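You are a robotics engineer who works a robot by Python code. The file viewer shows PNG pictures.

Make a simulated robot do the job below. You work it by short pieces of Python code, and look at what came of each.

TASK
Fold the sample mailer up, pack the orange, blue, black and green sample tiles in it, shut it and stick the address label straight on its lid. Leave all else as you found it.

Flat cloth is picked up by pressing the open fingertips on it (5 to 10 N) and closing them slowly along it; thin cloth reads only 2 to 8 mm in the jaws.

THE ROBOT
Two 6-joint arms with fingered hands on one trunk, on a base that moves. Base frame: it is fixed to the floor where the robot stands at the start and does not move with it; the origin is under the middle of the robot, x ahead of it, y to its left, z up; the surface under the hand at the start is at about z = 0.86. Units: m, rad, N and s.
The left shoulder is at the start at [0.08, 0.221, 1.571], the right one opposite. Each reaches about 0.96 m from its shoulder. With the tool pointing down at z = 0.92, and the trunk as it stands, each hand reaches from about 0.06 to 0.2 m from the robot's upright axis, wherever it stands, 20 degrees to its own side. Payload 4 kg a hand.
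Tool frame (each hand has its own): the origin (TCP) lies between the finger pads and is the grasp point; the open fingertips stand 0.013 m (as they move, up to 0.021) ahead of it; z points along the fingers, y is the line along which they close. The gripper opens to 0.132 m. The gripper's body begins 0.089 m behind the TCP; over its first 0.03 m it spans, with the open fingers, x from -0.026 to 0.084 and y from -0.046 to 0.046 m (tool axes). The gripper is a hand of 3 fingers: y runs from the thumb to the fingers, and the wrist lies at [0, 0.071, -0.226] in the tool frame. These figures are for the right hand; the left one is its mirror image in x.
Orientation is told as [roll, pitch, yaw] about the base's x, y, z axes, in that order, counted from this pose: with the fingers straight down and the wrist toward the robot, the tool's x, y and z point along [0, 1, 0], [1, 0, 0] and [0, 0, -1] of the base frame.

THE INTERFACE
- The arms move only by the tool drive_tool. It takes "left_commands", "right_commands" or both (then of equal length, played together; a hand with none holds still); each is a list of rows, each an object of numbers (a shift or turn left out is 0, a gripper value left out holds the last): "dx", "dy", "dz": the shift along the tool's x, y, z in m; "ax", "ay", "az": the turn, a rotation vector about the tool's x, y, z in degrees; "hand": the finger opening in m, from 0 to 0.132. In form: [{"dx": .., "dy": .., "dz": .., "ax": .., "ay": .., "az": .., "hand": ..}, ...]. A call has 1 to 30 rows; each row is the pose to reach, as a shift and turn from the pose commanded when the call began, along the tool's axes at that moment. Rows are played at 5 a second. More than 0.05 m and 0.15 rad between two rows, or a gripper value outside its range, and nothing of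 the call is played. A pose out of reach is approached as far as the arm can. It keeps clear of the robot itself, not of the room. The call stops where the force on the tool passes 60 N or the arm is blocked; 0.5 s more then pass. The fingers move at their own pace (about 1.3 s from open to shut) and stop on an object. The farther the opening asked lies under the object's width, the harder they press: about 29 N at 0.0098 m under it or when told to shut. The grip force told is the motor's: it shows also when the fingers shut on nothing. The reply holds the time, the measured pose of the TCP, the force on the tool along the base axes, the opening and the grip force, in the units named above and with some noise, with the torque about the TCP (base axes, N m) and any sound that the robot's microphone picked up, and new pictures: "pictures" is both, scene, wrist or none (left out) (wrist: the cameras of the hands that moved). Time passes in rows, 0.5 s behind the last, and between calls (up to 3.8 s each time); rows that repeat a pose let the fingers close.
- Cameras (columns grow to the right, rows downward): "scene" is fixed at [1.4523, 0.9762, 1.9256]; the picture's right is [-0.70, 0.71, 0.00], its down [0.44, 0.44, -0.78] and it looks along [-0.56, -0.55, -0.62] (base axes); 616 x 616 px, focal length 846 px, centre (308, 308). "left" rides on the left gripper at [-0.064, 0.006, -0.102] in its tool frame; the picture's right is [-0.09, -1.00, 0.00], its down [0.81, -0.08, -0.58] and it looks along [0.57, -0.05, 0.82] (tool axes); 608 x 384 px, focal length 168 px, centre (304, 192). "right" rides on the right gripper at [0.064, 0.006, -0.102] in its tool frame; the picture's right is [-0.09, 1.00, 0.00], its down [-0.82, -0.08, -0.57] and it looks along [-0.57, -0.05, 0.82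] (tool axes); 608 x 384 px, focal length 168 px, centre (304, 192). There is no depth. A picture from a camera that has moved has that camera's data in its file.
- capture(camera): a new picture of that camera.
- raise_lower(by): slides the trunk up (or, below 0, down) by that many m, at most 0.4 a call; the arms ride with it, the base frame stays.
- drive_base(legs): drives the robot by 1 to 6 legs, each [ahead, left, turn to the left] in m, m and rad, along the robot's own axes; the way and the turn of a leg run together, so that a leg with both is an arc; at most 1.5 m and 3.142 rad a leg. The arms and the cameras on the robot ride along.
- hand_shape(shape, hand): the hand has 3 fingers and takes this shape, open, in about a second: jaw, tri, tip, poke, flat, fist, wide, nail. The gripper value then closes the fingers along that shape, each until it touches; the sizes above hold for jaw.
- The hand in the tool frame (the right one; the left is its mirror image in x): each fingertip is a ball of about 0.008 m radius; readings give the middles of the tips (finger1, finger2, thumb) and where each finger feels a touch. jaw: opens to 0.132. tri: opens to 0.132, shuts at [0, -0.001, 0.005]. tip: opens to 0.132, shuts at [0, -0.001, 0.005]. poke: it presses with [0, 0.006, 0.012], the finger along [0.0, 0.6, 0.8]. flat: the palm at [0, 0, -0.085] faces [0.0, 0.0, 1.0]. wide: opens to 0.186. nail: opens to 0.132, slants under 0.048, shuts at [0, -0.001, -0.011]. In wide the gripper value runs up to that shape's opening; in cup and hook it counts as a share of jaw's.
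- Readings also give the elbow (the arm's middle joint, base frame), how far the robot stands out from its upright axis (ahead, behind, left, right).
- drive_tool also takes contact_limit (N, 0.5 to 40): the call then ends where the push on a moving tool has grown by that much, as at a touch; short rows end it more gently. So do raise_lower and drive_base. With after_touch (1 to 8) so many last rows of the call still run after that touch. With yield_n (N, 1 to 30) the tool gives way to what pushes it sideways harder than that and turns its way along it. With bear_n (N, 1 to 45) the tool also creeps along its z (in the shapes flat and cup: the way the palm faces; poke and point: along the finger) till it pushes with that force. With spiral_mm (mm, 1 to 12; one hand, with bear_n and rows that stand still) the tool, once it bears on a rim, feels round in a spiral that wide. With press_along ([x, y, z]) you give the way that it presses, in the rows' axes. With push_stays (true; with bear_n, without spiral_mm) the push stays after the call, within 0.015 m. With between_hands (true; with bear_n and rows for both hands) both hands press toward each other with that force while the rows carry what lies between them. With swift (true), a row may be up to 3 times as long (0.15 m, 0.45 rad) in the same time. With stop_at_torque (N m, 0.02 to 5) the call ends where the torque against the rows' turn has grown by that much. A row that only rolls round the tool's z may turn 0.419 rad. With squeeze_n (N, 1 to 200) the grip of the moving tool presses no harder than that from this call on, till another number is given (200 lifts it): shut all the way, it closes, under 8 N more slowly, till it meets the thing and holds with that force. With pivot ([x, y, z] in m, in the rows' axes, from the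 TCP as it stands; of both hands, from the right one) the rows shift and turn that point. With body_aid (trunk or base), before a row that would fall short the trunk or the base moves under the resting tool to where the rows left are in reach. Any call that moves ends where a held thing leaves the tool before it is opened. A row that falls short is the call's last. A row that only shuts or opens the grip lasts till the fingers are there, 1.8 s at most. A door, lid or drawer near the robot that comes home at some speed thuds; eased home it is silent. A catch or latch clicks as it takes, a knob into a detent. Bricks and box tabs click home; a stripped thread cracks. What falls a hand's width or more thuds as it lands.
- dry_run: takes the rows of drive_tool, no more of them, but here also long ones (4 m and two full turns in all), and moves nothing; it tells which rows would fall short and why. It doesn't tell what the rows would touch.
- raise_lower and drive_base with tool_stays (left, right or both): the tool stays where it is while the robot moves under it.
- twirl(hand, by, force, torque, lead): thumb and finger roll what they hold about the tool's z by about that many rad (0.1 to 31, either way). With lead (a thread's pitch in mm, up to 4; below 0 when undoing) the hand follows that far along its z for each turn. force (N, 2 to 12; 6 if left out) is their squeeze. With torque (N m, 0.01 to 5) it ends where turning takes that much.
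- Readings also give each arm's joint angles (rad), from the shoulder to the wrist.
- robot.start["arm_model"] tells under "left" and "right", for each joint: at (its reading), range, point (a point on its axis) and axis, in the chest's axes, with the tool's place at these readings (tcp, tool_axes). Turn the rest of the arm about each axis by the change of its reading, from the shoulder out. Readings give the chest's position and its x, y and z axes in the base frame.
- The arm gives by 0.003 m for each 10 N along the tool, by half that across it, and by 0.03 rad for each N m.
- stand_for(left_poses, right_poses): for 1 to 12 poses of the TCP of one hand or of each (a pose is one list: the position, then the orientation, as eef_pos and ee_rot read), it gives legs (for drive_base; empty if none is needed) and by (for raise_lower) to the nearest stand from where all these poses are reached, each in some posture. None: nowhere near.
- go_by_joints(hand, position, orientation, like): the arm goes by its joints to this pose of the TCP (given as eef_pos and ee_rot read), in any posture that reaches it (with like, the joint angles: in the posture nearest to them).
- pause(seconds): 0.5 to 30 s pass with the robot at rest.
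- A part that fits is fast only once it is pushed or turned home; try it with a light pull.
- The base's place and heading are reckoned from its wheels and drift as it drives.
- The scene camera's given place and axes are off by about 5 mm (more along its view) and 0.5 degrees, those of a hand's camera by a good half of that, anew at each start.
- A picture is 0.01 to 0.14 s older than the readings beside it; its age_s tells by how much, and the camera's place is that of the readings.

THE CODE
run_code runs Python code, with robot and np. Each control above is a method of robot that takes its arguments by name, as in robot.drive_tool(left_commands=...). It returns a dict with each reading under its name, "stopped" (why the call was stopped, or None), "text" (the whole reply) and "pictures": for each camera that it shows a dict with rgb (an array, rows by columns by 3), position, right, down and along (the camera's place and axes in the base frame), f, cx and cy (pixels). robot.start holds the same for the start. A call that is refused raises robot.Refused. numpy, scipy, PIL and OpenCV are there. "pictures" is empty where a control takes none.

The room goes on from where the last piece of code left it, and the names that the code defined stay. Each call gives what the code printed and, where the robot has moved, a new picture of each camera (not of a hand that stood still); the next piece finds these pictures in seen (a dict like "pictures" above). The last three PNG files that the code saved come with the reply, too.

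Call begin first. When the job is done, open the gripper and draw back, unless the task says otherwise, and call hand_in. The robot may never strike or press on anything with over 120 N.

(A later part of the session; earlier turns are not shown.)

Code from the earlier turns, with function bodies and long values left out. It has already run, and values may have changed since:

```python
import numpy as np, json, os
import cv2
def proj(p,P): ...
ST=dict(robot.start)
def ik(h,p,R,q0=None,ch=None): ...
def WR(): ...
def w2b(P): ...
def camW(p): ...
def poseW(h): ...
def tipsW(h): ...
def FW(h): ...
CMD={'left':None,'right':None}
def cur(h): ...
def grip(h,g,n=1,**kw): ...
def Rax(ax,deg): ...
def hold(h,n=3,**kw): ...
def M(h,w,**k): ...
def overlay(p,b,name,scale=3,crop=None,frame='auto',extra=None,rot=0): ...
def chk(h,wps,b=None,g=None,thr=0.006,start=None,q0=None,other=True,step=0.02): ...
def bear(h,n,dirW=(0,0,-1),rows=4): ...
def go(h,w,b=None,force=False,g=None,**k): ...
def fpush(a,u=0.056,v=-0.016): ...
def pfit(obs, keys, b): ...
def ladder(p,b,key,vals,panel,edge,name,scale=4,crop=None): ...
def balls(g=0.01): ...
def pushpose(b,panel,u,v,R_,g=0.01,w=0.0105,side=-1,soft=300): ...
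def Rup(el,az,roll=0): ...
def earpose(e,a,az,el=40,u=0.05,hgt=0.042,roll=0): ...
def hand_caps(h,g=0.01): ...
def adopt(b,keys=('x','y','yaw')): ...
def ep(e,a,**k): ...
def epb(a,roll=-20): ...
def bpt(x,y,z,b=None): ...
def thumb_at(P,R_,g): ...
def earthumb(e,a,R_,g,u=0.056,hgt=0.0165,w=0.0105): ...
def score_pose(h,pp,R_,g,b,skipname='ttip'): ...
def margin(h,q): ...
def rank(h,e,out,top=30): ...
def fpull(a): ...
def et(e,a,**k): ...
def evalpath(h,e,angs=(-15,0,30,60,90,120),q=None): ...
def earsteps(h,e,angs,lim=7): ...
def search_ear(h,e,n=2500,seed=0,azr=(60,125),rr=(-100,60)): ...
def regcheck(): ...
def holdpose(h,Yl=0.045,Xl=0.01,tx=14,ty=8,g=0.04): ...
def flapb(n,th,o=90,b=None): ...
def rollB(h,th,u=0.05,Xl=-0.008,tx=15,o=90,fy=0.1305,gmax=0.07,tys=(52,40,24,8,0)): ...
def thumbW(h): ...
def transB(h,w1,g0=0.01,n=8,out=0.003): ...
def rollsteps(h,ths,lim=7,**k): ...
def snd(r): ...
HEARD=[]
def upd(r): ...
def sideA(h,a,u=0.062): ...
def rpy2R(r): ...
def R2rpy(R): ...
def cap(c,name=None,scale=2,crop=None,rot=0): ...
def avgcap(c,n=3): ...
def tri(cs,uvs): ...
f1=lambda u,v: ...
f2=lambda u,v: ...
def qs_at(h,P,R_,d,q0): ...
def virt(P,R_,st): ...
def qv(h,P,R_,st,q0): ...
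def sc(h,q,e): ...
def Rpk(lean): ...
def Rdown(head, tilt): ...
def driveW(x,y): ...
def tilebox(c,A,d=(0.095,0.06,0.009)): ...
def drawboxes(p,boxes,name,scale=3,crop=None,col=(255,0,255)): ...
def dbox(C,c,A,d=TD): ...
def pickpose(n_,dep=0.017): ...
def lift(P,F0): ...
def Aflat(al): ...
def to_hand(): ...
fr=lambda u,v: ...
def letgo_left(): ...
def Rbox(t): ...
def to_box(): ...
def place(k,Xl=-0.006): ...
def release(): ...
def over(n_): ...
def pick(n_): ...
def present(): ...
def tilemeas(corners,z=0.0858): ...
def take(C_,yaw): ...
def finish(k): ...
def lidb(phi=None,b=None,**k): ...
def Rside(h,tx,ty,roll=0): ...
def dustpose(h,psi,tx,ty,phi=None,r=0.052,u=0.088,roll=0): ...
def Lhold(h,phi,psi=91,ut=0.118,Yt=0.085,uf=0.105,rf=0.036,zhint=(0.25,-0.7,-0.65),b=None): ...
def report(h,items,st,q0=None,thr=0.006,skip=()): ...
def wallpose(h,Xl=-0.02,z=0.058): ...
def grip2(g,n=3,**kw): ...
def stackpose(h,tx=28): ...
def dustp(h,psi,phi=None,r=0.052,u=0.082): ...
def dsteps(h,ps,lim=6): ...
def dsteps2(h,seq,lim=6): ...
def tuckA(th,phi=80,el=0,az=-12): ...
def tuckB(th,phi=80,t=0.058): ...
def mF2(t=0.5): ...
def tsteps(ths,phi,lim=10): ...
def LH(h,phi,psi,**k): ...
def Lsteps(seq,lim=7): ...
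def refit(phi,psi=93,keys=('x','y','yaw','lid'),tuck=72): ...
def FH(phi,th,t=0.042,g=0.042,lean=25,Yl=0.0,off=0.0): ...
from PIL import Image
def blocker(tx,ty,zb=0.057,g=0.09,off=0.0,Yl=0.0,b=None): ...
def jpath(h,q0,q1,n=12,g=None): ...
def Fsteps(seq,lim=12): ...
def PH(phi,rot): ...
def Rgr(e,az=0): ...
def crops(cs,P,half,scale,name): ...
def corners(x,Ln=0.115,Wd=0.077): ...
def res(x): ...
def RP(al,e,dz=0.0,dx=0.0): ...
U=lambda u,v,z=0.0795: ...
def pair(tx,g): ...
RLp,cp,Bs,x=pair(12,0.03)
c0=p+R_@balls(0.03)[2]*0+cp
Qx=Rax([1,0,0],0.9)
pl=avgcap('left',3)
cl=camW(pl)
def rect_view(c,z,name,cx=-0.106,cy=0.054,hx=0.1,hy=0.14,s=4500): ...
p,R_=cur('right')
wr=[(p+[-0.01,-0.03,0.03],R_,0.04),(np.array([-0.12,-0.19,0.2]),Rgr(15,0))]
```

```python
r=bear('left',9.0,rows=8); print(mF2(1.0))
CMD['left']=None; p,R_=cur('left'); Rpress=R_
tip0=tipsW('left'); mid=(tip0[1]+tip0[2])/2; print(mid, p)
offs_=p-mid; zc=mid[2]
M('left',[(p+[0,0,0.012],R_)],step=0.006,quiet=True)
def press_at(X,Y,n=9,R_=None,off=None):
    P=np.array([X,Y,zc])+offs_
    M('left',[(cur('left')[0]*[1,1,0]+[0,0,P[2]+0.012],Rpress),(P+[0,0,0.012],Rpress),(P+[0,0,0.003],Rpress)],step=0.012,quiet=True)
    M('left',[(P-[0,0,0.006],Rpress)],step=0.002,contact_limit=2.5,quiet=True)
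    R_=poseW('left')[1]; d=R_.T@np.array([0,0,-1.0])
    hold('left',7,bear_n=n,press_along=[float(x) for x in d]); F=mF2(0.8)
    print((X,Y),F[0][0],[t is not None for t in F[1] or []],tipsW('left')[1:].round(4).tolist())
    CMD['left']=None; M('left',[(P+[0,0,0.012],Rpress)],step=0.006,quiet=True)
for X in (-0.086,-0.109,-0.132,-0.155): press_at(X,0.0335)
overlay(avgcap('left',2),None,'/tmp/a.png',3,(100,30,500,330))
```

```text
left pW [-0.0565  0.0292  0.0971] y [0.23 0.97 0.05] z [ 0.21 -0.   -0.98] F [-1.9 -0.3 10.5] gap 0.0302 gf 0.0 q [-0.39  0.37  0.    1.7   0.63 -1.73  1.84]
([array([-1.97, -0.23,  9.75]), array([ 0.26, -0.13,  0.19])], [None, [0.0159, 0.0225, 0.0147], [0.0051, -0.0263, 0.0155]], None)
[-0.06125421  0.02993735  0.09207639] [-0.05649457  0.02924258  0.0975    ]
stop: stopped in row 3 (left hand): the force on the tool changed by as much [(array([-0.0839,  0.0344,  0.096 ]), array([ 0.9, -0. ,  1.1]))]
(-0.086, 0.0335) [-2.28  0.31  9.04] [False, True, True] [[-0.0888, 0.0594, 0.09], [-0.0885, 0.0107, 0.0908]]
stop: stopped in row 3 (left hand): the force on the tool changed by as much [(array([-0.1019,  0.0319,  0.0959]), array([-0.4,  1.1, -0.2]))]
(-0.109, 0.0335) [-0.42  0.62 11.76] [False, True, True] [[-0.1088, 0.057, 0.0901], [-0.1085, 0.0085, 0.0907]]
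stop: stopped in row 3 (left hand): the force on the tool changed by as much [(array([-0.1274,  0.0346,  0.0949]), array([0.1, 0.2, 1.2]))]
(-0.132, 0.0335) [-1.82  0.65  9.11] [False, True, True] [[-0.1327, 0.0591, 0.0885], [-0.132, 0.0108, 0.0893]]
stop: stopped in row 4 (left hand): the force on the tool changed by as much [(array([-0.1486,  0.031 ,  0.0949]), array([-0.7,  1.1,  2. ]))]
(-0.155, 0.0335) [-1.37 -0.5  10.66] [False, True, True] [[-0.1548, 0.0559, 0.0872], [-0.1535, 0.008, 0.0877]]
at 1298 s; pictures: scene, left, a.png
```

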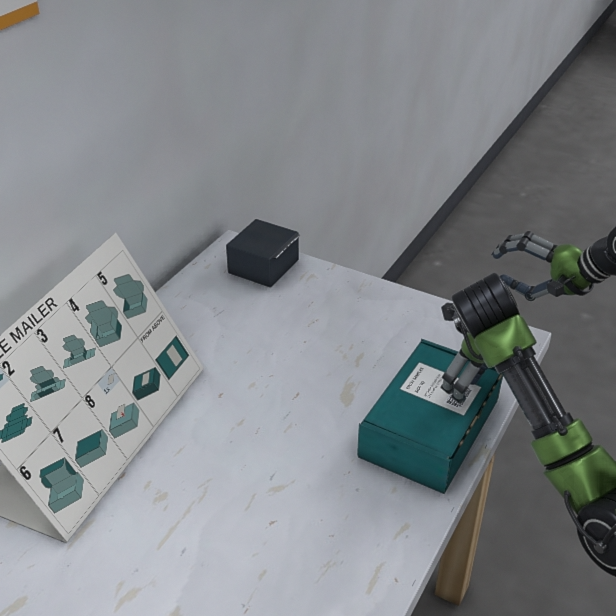

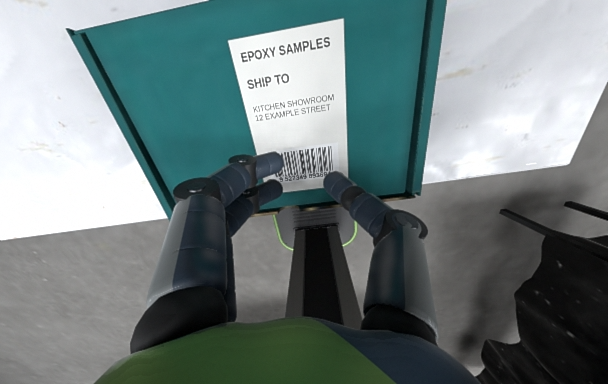

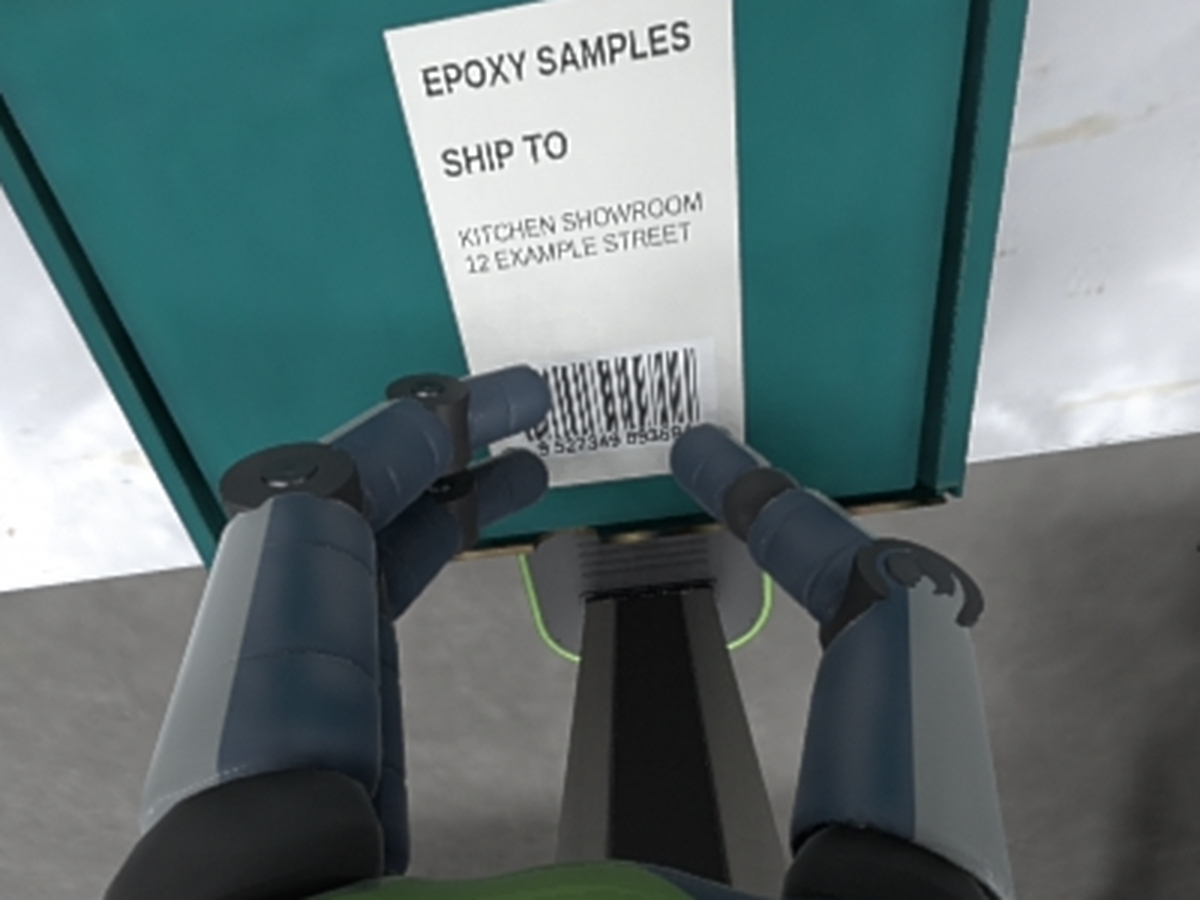

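```python
r=grip('left',0.004,3); zc-=0.0015
for X in (-0.153,-0.131,-0.109,-0.087,-0.064): press_at(X,0.0335,n=10)
def lookdown(name):
    M('left',[(np.array([-0.06,0.035,0.14]),Rpress),(np.array([-0.085,0.05,0.17]),Rside('left',15,0),0.13)],step=0.02,quiet=True); upd(robot.pause(seconds=1.0))
    c=camW(avgcap('left',3)); return rect_view(c,0.0795,name)
im1=lookdown('/tmp/a.png')
# light rub toward the back
P=np.array([-0.12,0.0335,zc])+offs_
M('left',[(P+[0,0,0.03],Rpress,0.004),(P+[0,0,0.03],Rpress),(P+[0,0,0.004],Rpress)],step=0.01,quiet=True); upd(robot.pause(seconds=1.0))
M('left',[(P-[0,0,0.008],Rpress)],step=0.002,contact_limit=1.5,quiet=True)
d=poseW('left')[1].T@np.array([0,0,-1.0]); pa=[float(x) for x in d]
hold('left',4,bear_n=1.8,press_along=pa); print(mF2())
p,R_=cur('left'); r=M('left',[(p+[0.006,0,0],R_)],step=0.001,bear_n=1.8,press_along=pa,quiet=True); print(FW('left'),mF2())
CMD['left']=None; p,R_=cur('left'); M('left',[(p+[0,0,0.02],R_)],step=0.007,quiet=True)
im2=lookdown('/tmp/b.png')
```

```text
stop: stopped in row 3 (left hand): the force on the tool changed by as much [(array([-0.1483,  0.0331,  0.0948]), array([-0.7,  0.4,  0.7]))]
(-0.153, 0.0335) [-0.59  0.49  8.93] [False, True, False] [[-0.1545, 0.0449, 0.0861], [-0.1491, 0.0212, 0.0887]]
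stop: stopped in row 3 (left hand): the force on the tool changed by as much [(array([-0.1279,  0.0338,  0.0951]), array([0.3, 1.1, 1.3]))]
(-0.131, 0.0335) [-1.11  2.57 10.51] [False, True, False] [[-0.1357, 0.0462, 0.0874], [-0.1299, 0.022, 0.0908]]
stop: stopped in row 2 (left hand): the force on the tool changed by as much [(array([-0.1049,  0.0325,  0.0975]), array([ 0.4, -0.8,  0.8]))]
(-0.109, 0.0335) [-0.23  1.35 14.65] [False, True, True] [[-0.1129, 0.0418, 0.0873], [-0.1063, 0.02, 0.0904]]
stop: stopped in row 3 (left hand): the force on the tool changed by as much [(array([-0.0804,  0.0341,  0.0967]), array([ 0.5, -0.2,  1.8]))]
(-0.087, 0.0335) [ 1.13  1.62 10.43] [False, True, False] [[-0.0884, 0.0476, 0.0891], [-0.0825, 0.0229, 0.0923]]
stop: stopped in row 3 (left hand): the force on the tool changed by as much [(array([-0.0597,  0.0329,  0.0978]), array([ 0.4, -0.6,  2.3]))]
(-0.064, 0.0335) [ 0.5   1.25 10.47] [False, True, False] [[-0.069, 0.0423, 0.0895], [-0.0633, 0.0203, 0.0933]]
stop: stopped in row 3 (left hand): the force on the tool changed by as much [(array([-0.1144,  0.0345,  0.0946]), array([-0.1, -1. , -0.8]))]
([array([ 0.14, -0.03,  0.45]), array([ 0.17, -0.13, -0.06])], [None, [0.0166, 0.0097, 0.0149], None], None)
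[-0.58263273 -1.39661702  3.6       ] ([array([-1.51, -0.67,  3.27]), array([-0.08,  0.14, -0.08])], [None, [0.0166, 0.0079, 0.0138], None], None)
at 1345 s; pictures: scene, left, a.png, b.png
```

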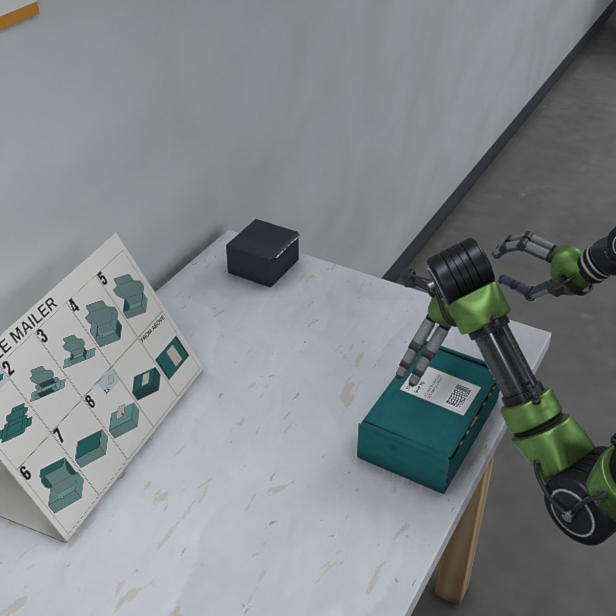

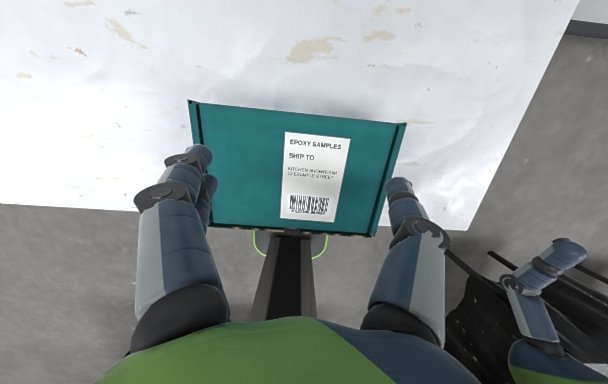

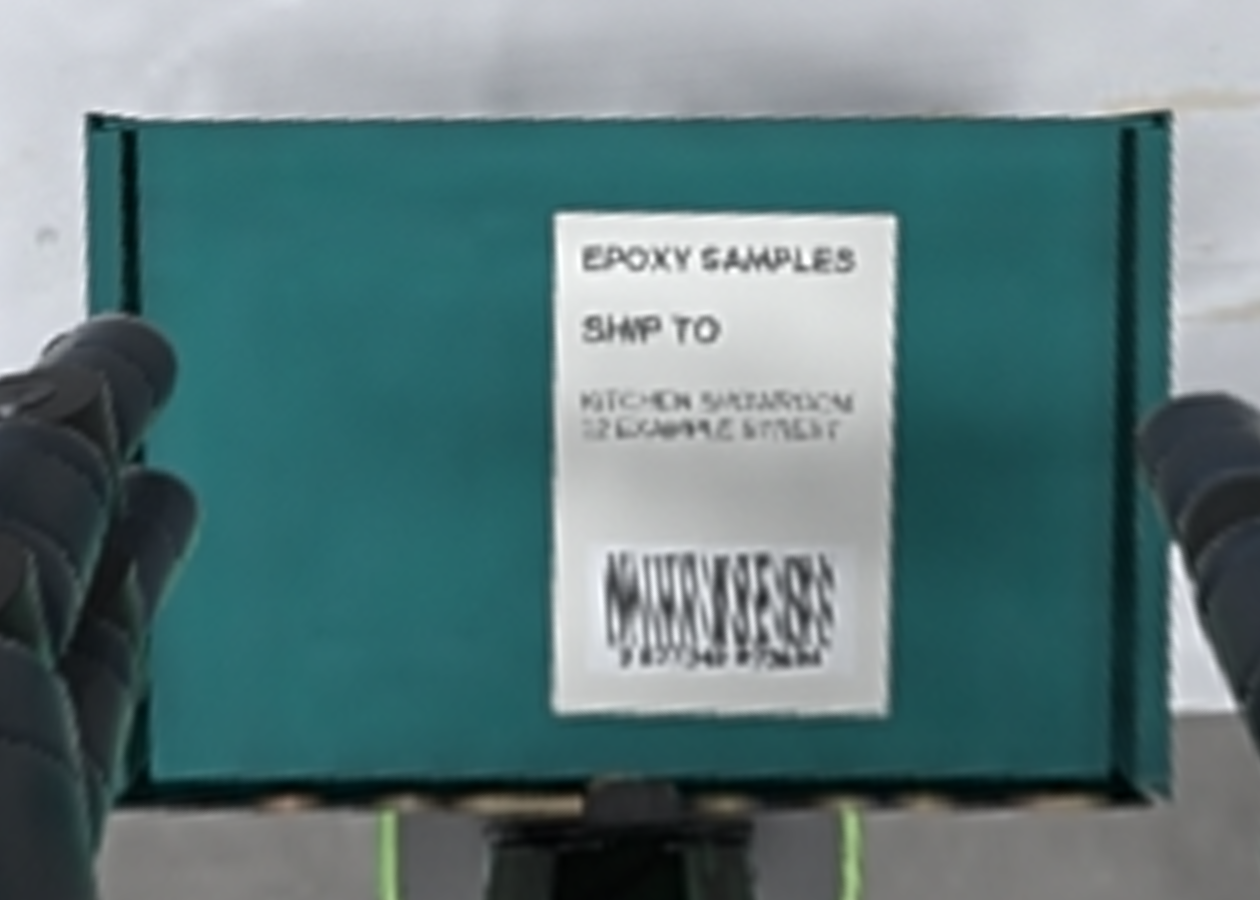

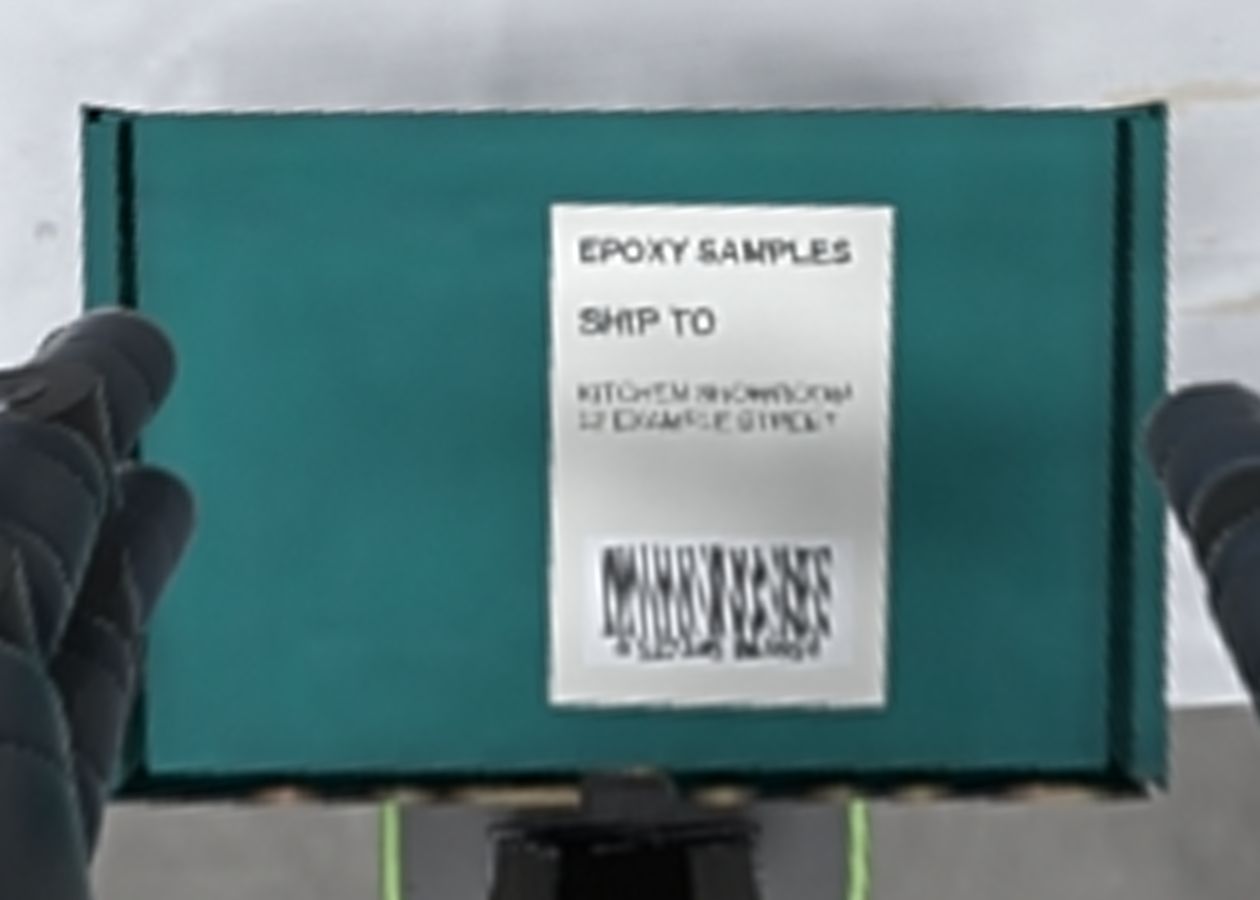

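```python
r=upd(robot.raise_lower(by=0.12)); CMD['left']=CMD['right']=None
# side look with the right camera
wr=[(np.array([-0.10,-0.16,0.20]),Rgr(20,0),0.13)]
end=(np.array([-0.125,-0.13,0.13]),Rside('right',15,45))
qe,e=ik('right',w2b(end[0]),WR()@end[1],np.array([0.4,0,0,1.6,1.5,-1.6,1.5])); print(qe.round(2),e)
wl=[(np.array([-0.10,0.33,0.33]),Rside('left',45,0),0.13)]
go('left',wl,step=0.03,quiet=True)
wr=jpath('right',np.array(ST['right_joint angles']),qe); wr[0]=(*wr[0],0.10)
ok,q=chk('right',wr,thr=0.03,g=0.10)
```

```text
[ 0.44  0.12  0.    1.44  1.47 -1.97  1.26] 1.1798895262598024e-07
left ikerr 0.0 jump 0.06 qend [ 0.39  0.02  0.    2.34  0.97 -1.79  1.39] hits {} other ('palm', 'cam', 0.152)
right ikerr 0.0 jump 0.06 qend [ 0.44  0.12  0.    1.44  1.47 -1.97  1.26] hits {} other ('elbow', 'elbow', 0.307)
at 1350 s; pictures: scene, right, left
```

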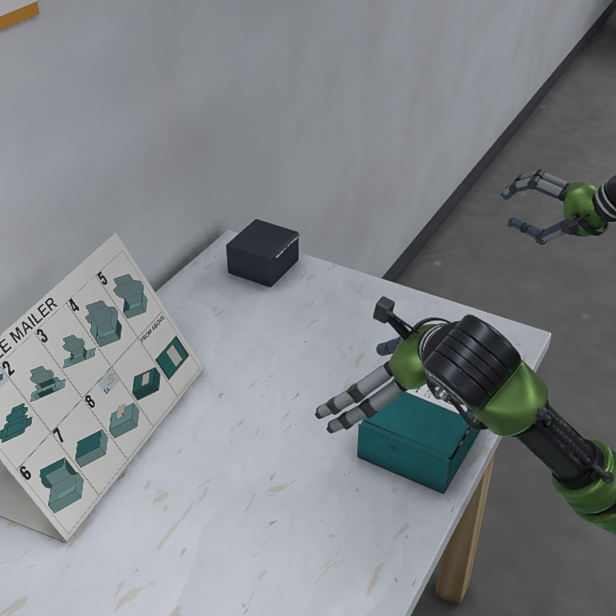

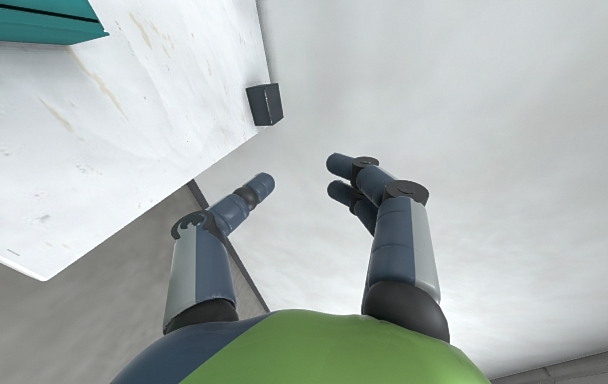

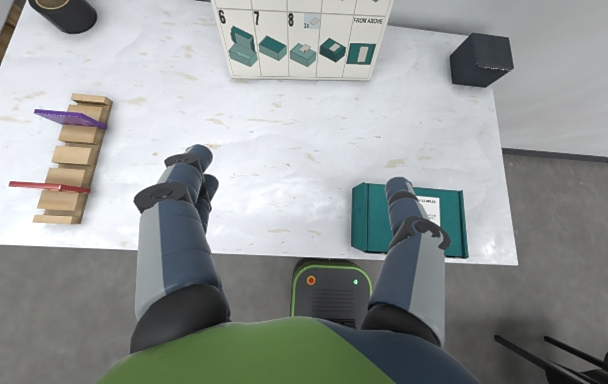

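```python
r=M('right',wr,step=0.03,quiet=True); upd(robot.pause(seconds=1))
overlay(avgcap('right',3),None,'/tmp/a.png',3,(60,0,500,330))
go('right',[(np.array([-0.10,-0.17,0.2]),Rside('right',25,25)),(np.array([-0.10,-0.22,0.33]),Rside('right',45,0),0.13)],step=0.03,quiet=True)
go('left',[(np.array([-0.13,0.40,0.33]),Rside('left',50,0),0.13)],step=0.03,quiet=True)
r=upd(robot.drive_base(legs=[[-0.2,0,0]])); CMD['left']=CMD['right']=None; print(r['stopped'])
upd(robot.pause(seconds=15))
ps=avgcap('scene',4); overlay(ps,None,'/tmp/b.png',5,(340,320,540,510))
print(ST['left_finger_gap'],ST['right_finger_gap'],HEARD[-5:])
```

```text
right ikerr 0.0 jump 0.09 qend [ 0.44  0.01  0.    2.36  0.98 -1.8   1.38] hits {} other ('upper', 'upper', 0.322)
left ikerr 0.0 jump 0.07 qend [ 0.65 -0.    0.    2.32  1.13 -1.86  1.2 ] hits {} other ('upper', 'upper', 0.322)
None
0.1289 0.1314 [(683.4, 'click, click, click, click')]
at 1378 s; pictures: scene, right, left, a.png, b.png
```

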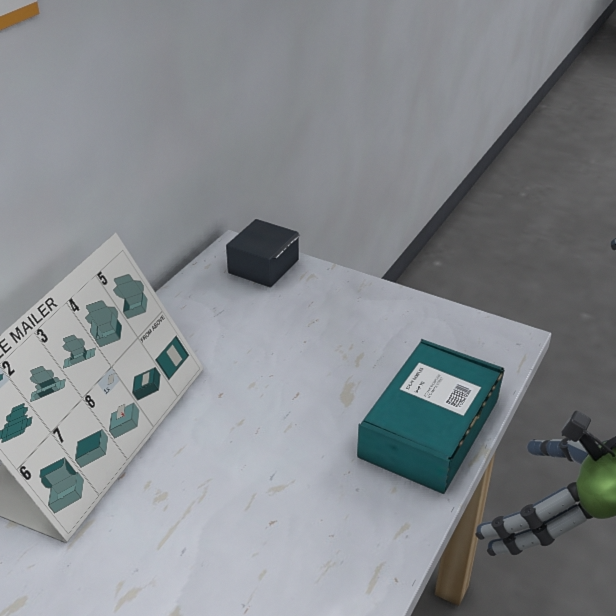

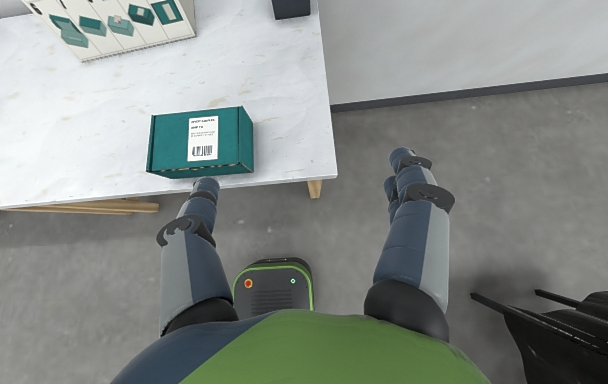

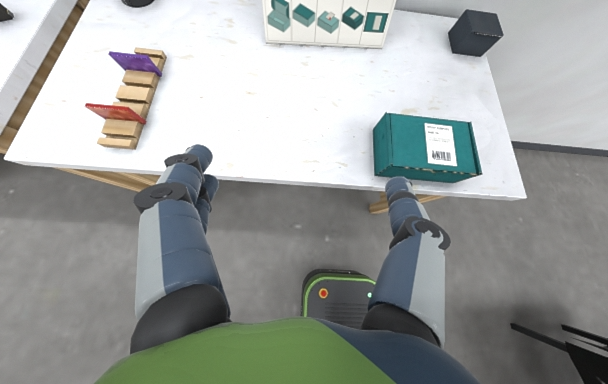

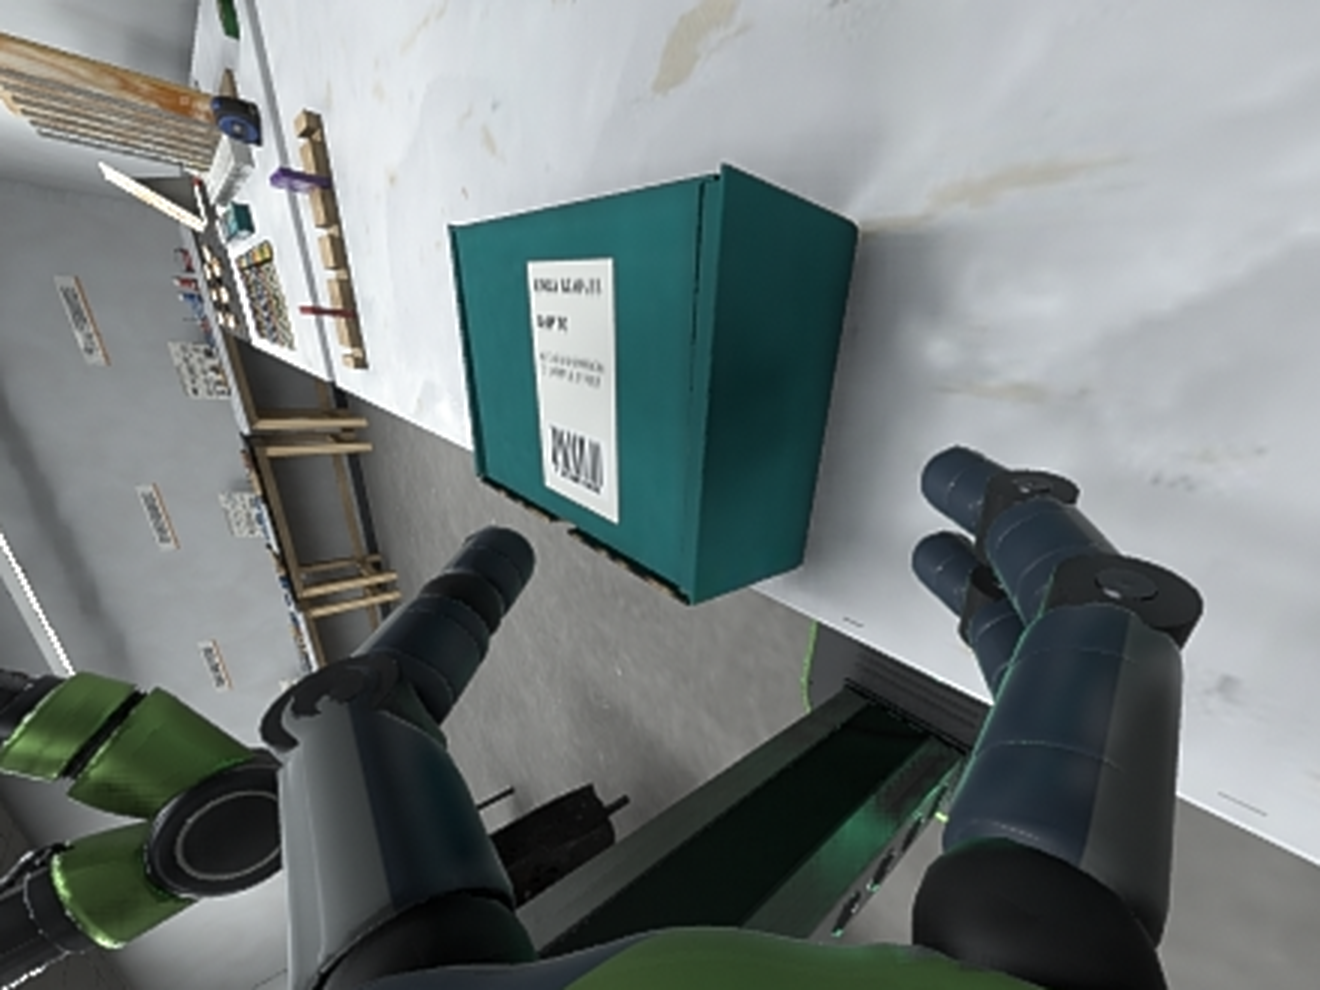

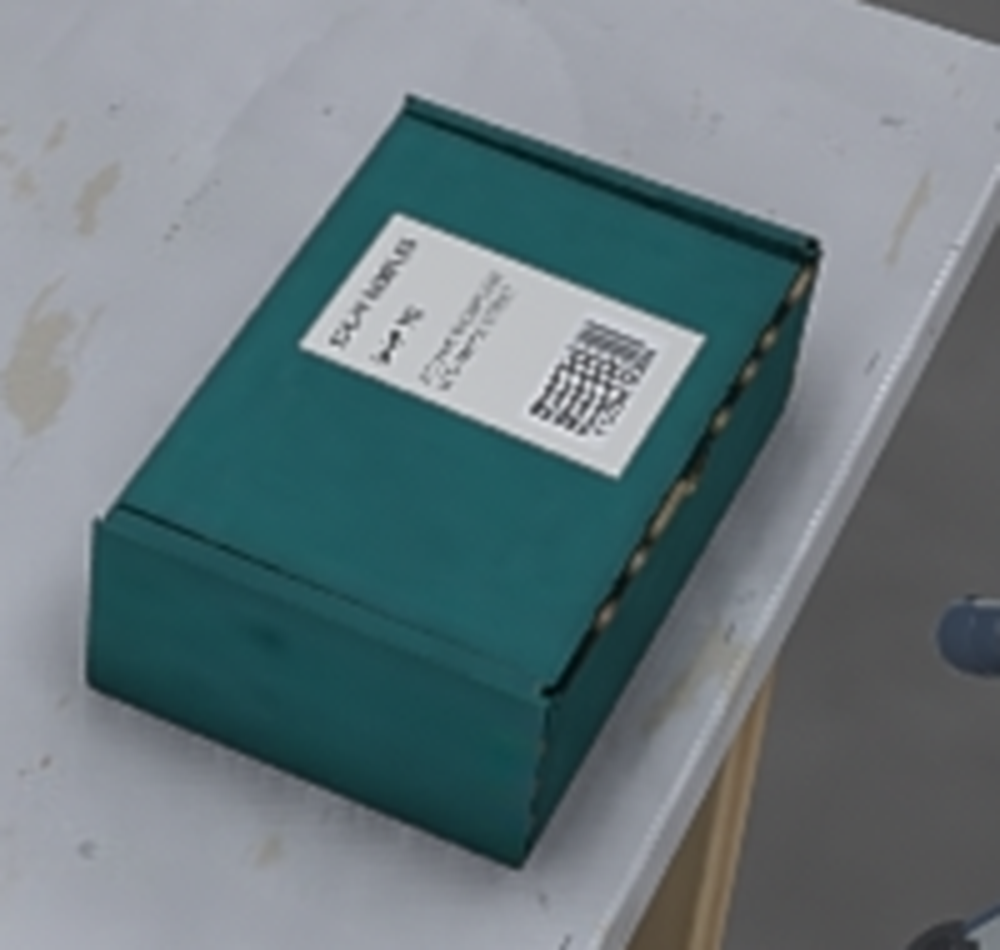

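Request:
hand_in()

```text
Handed in.
```

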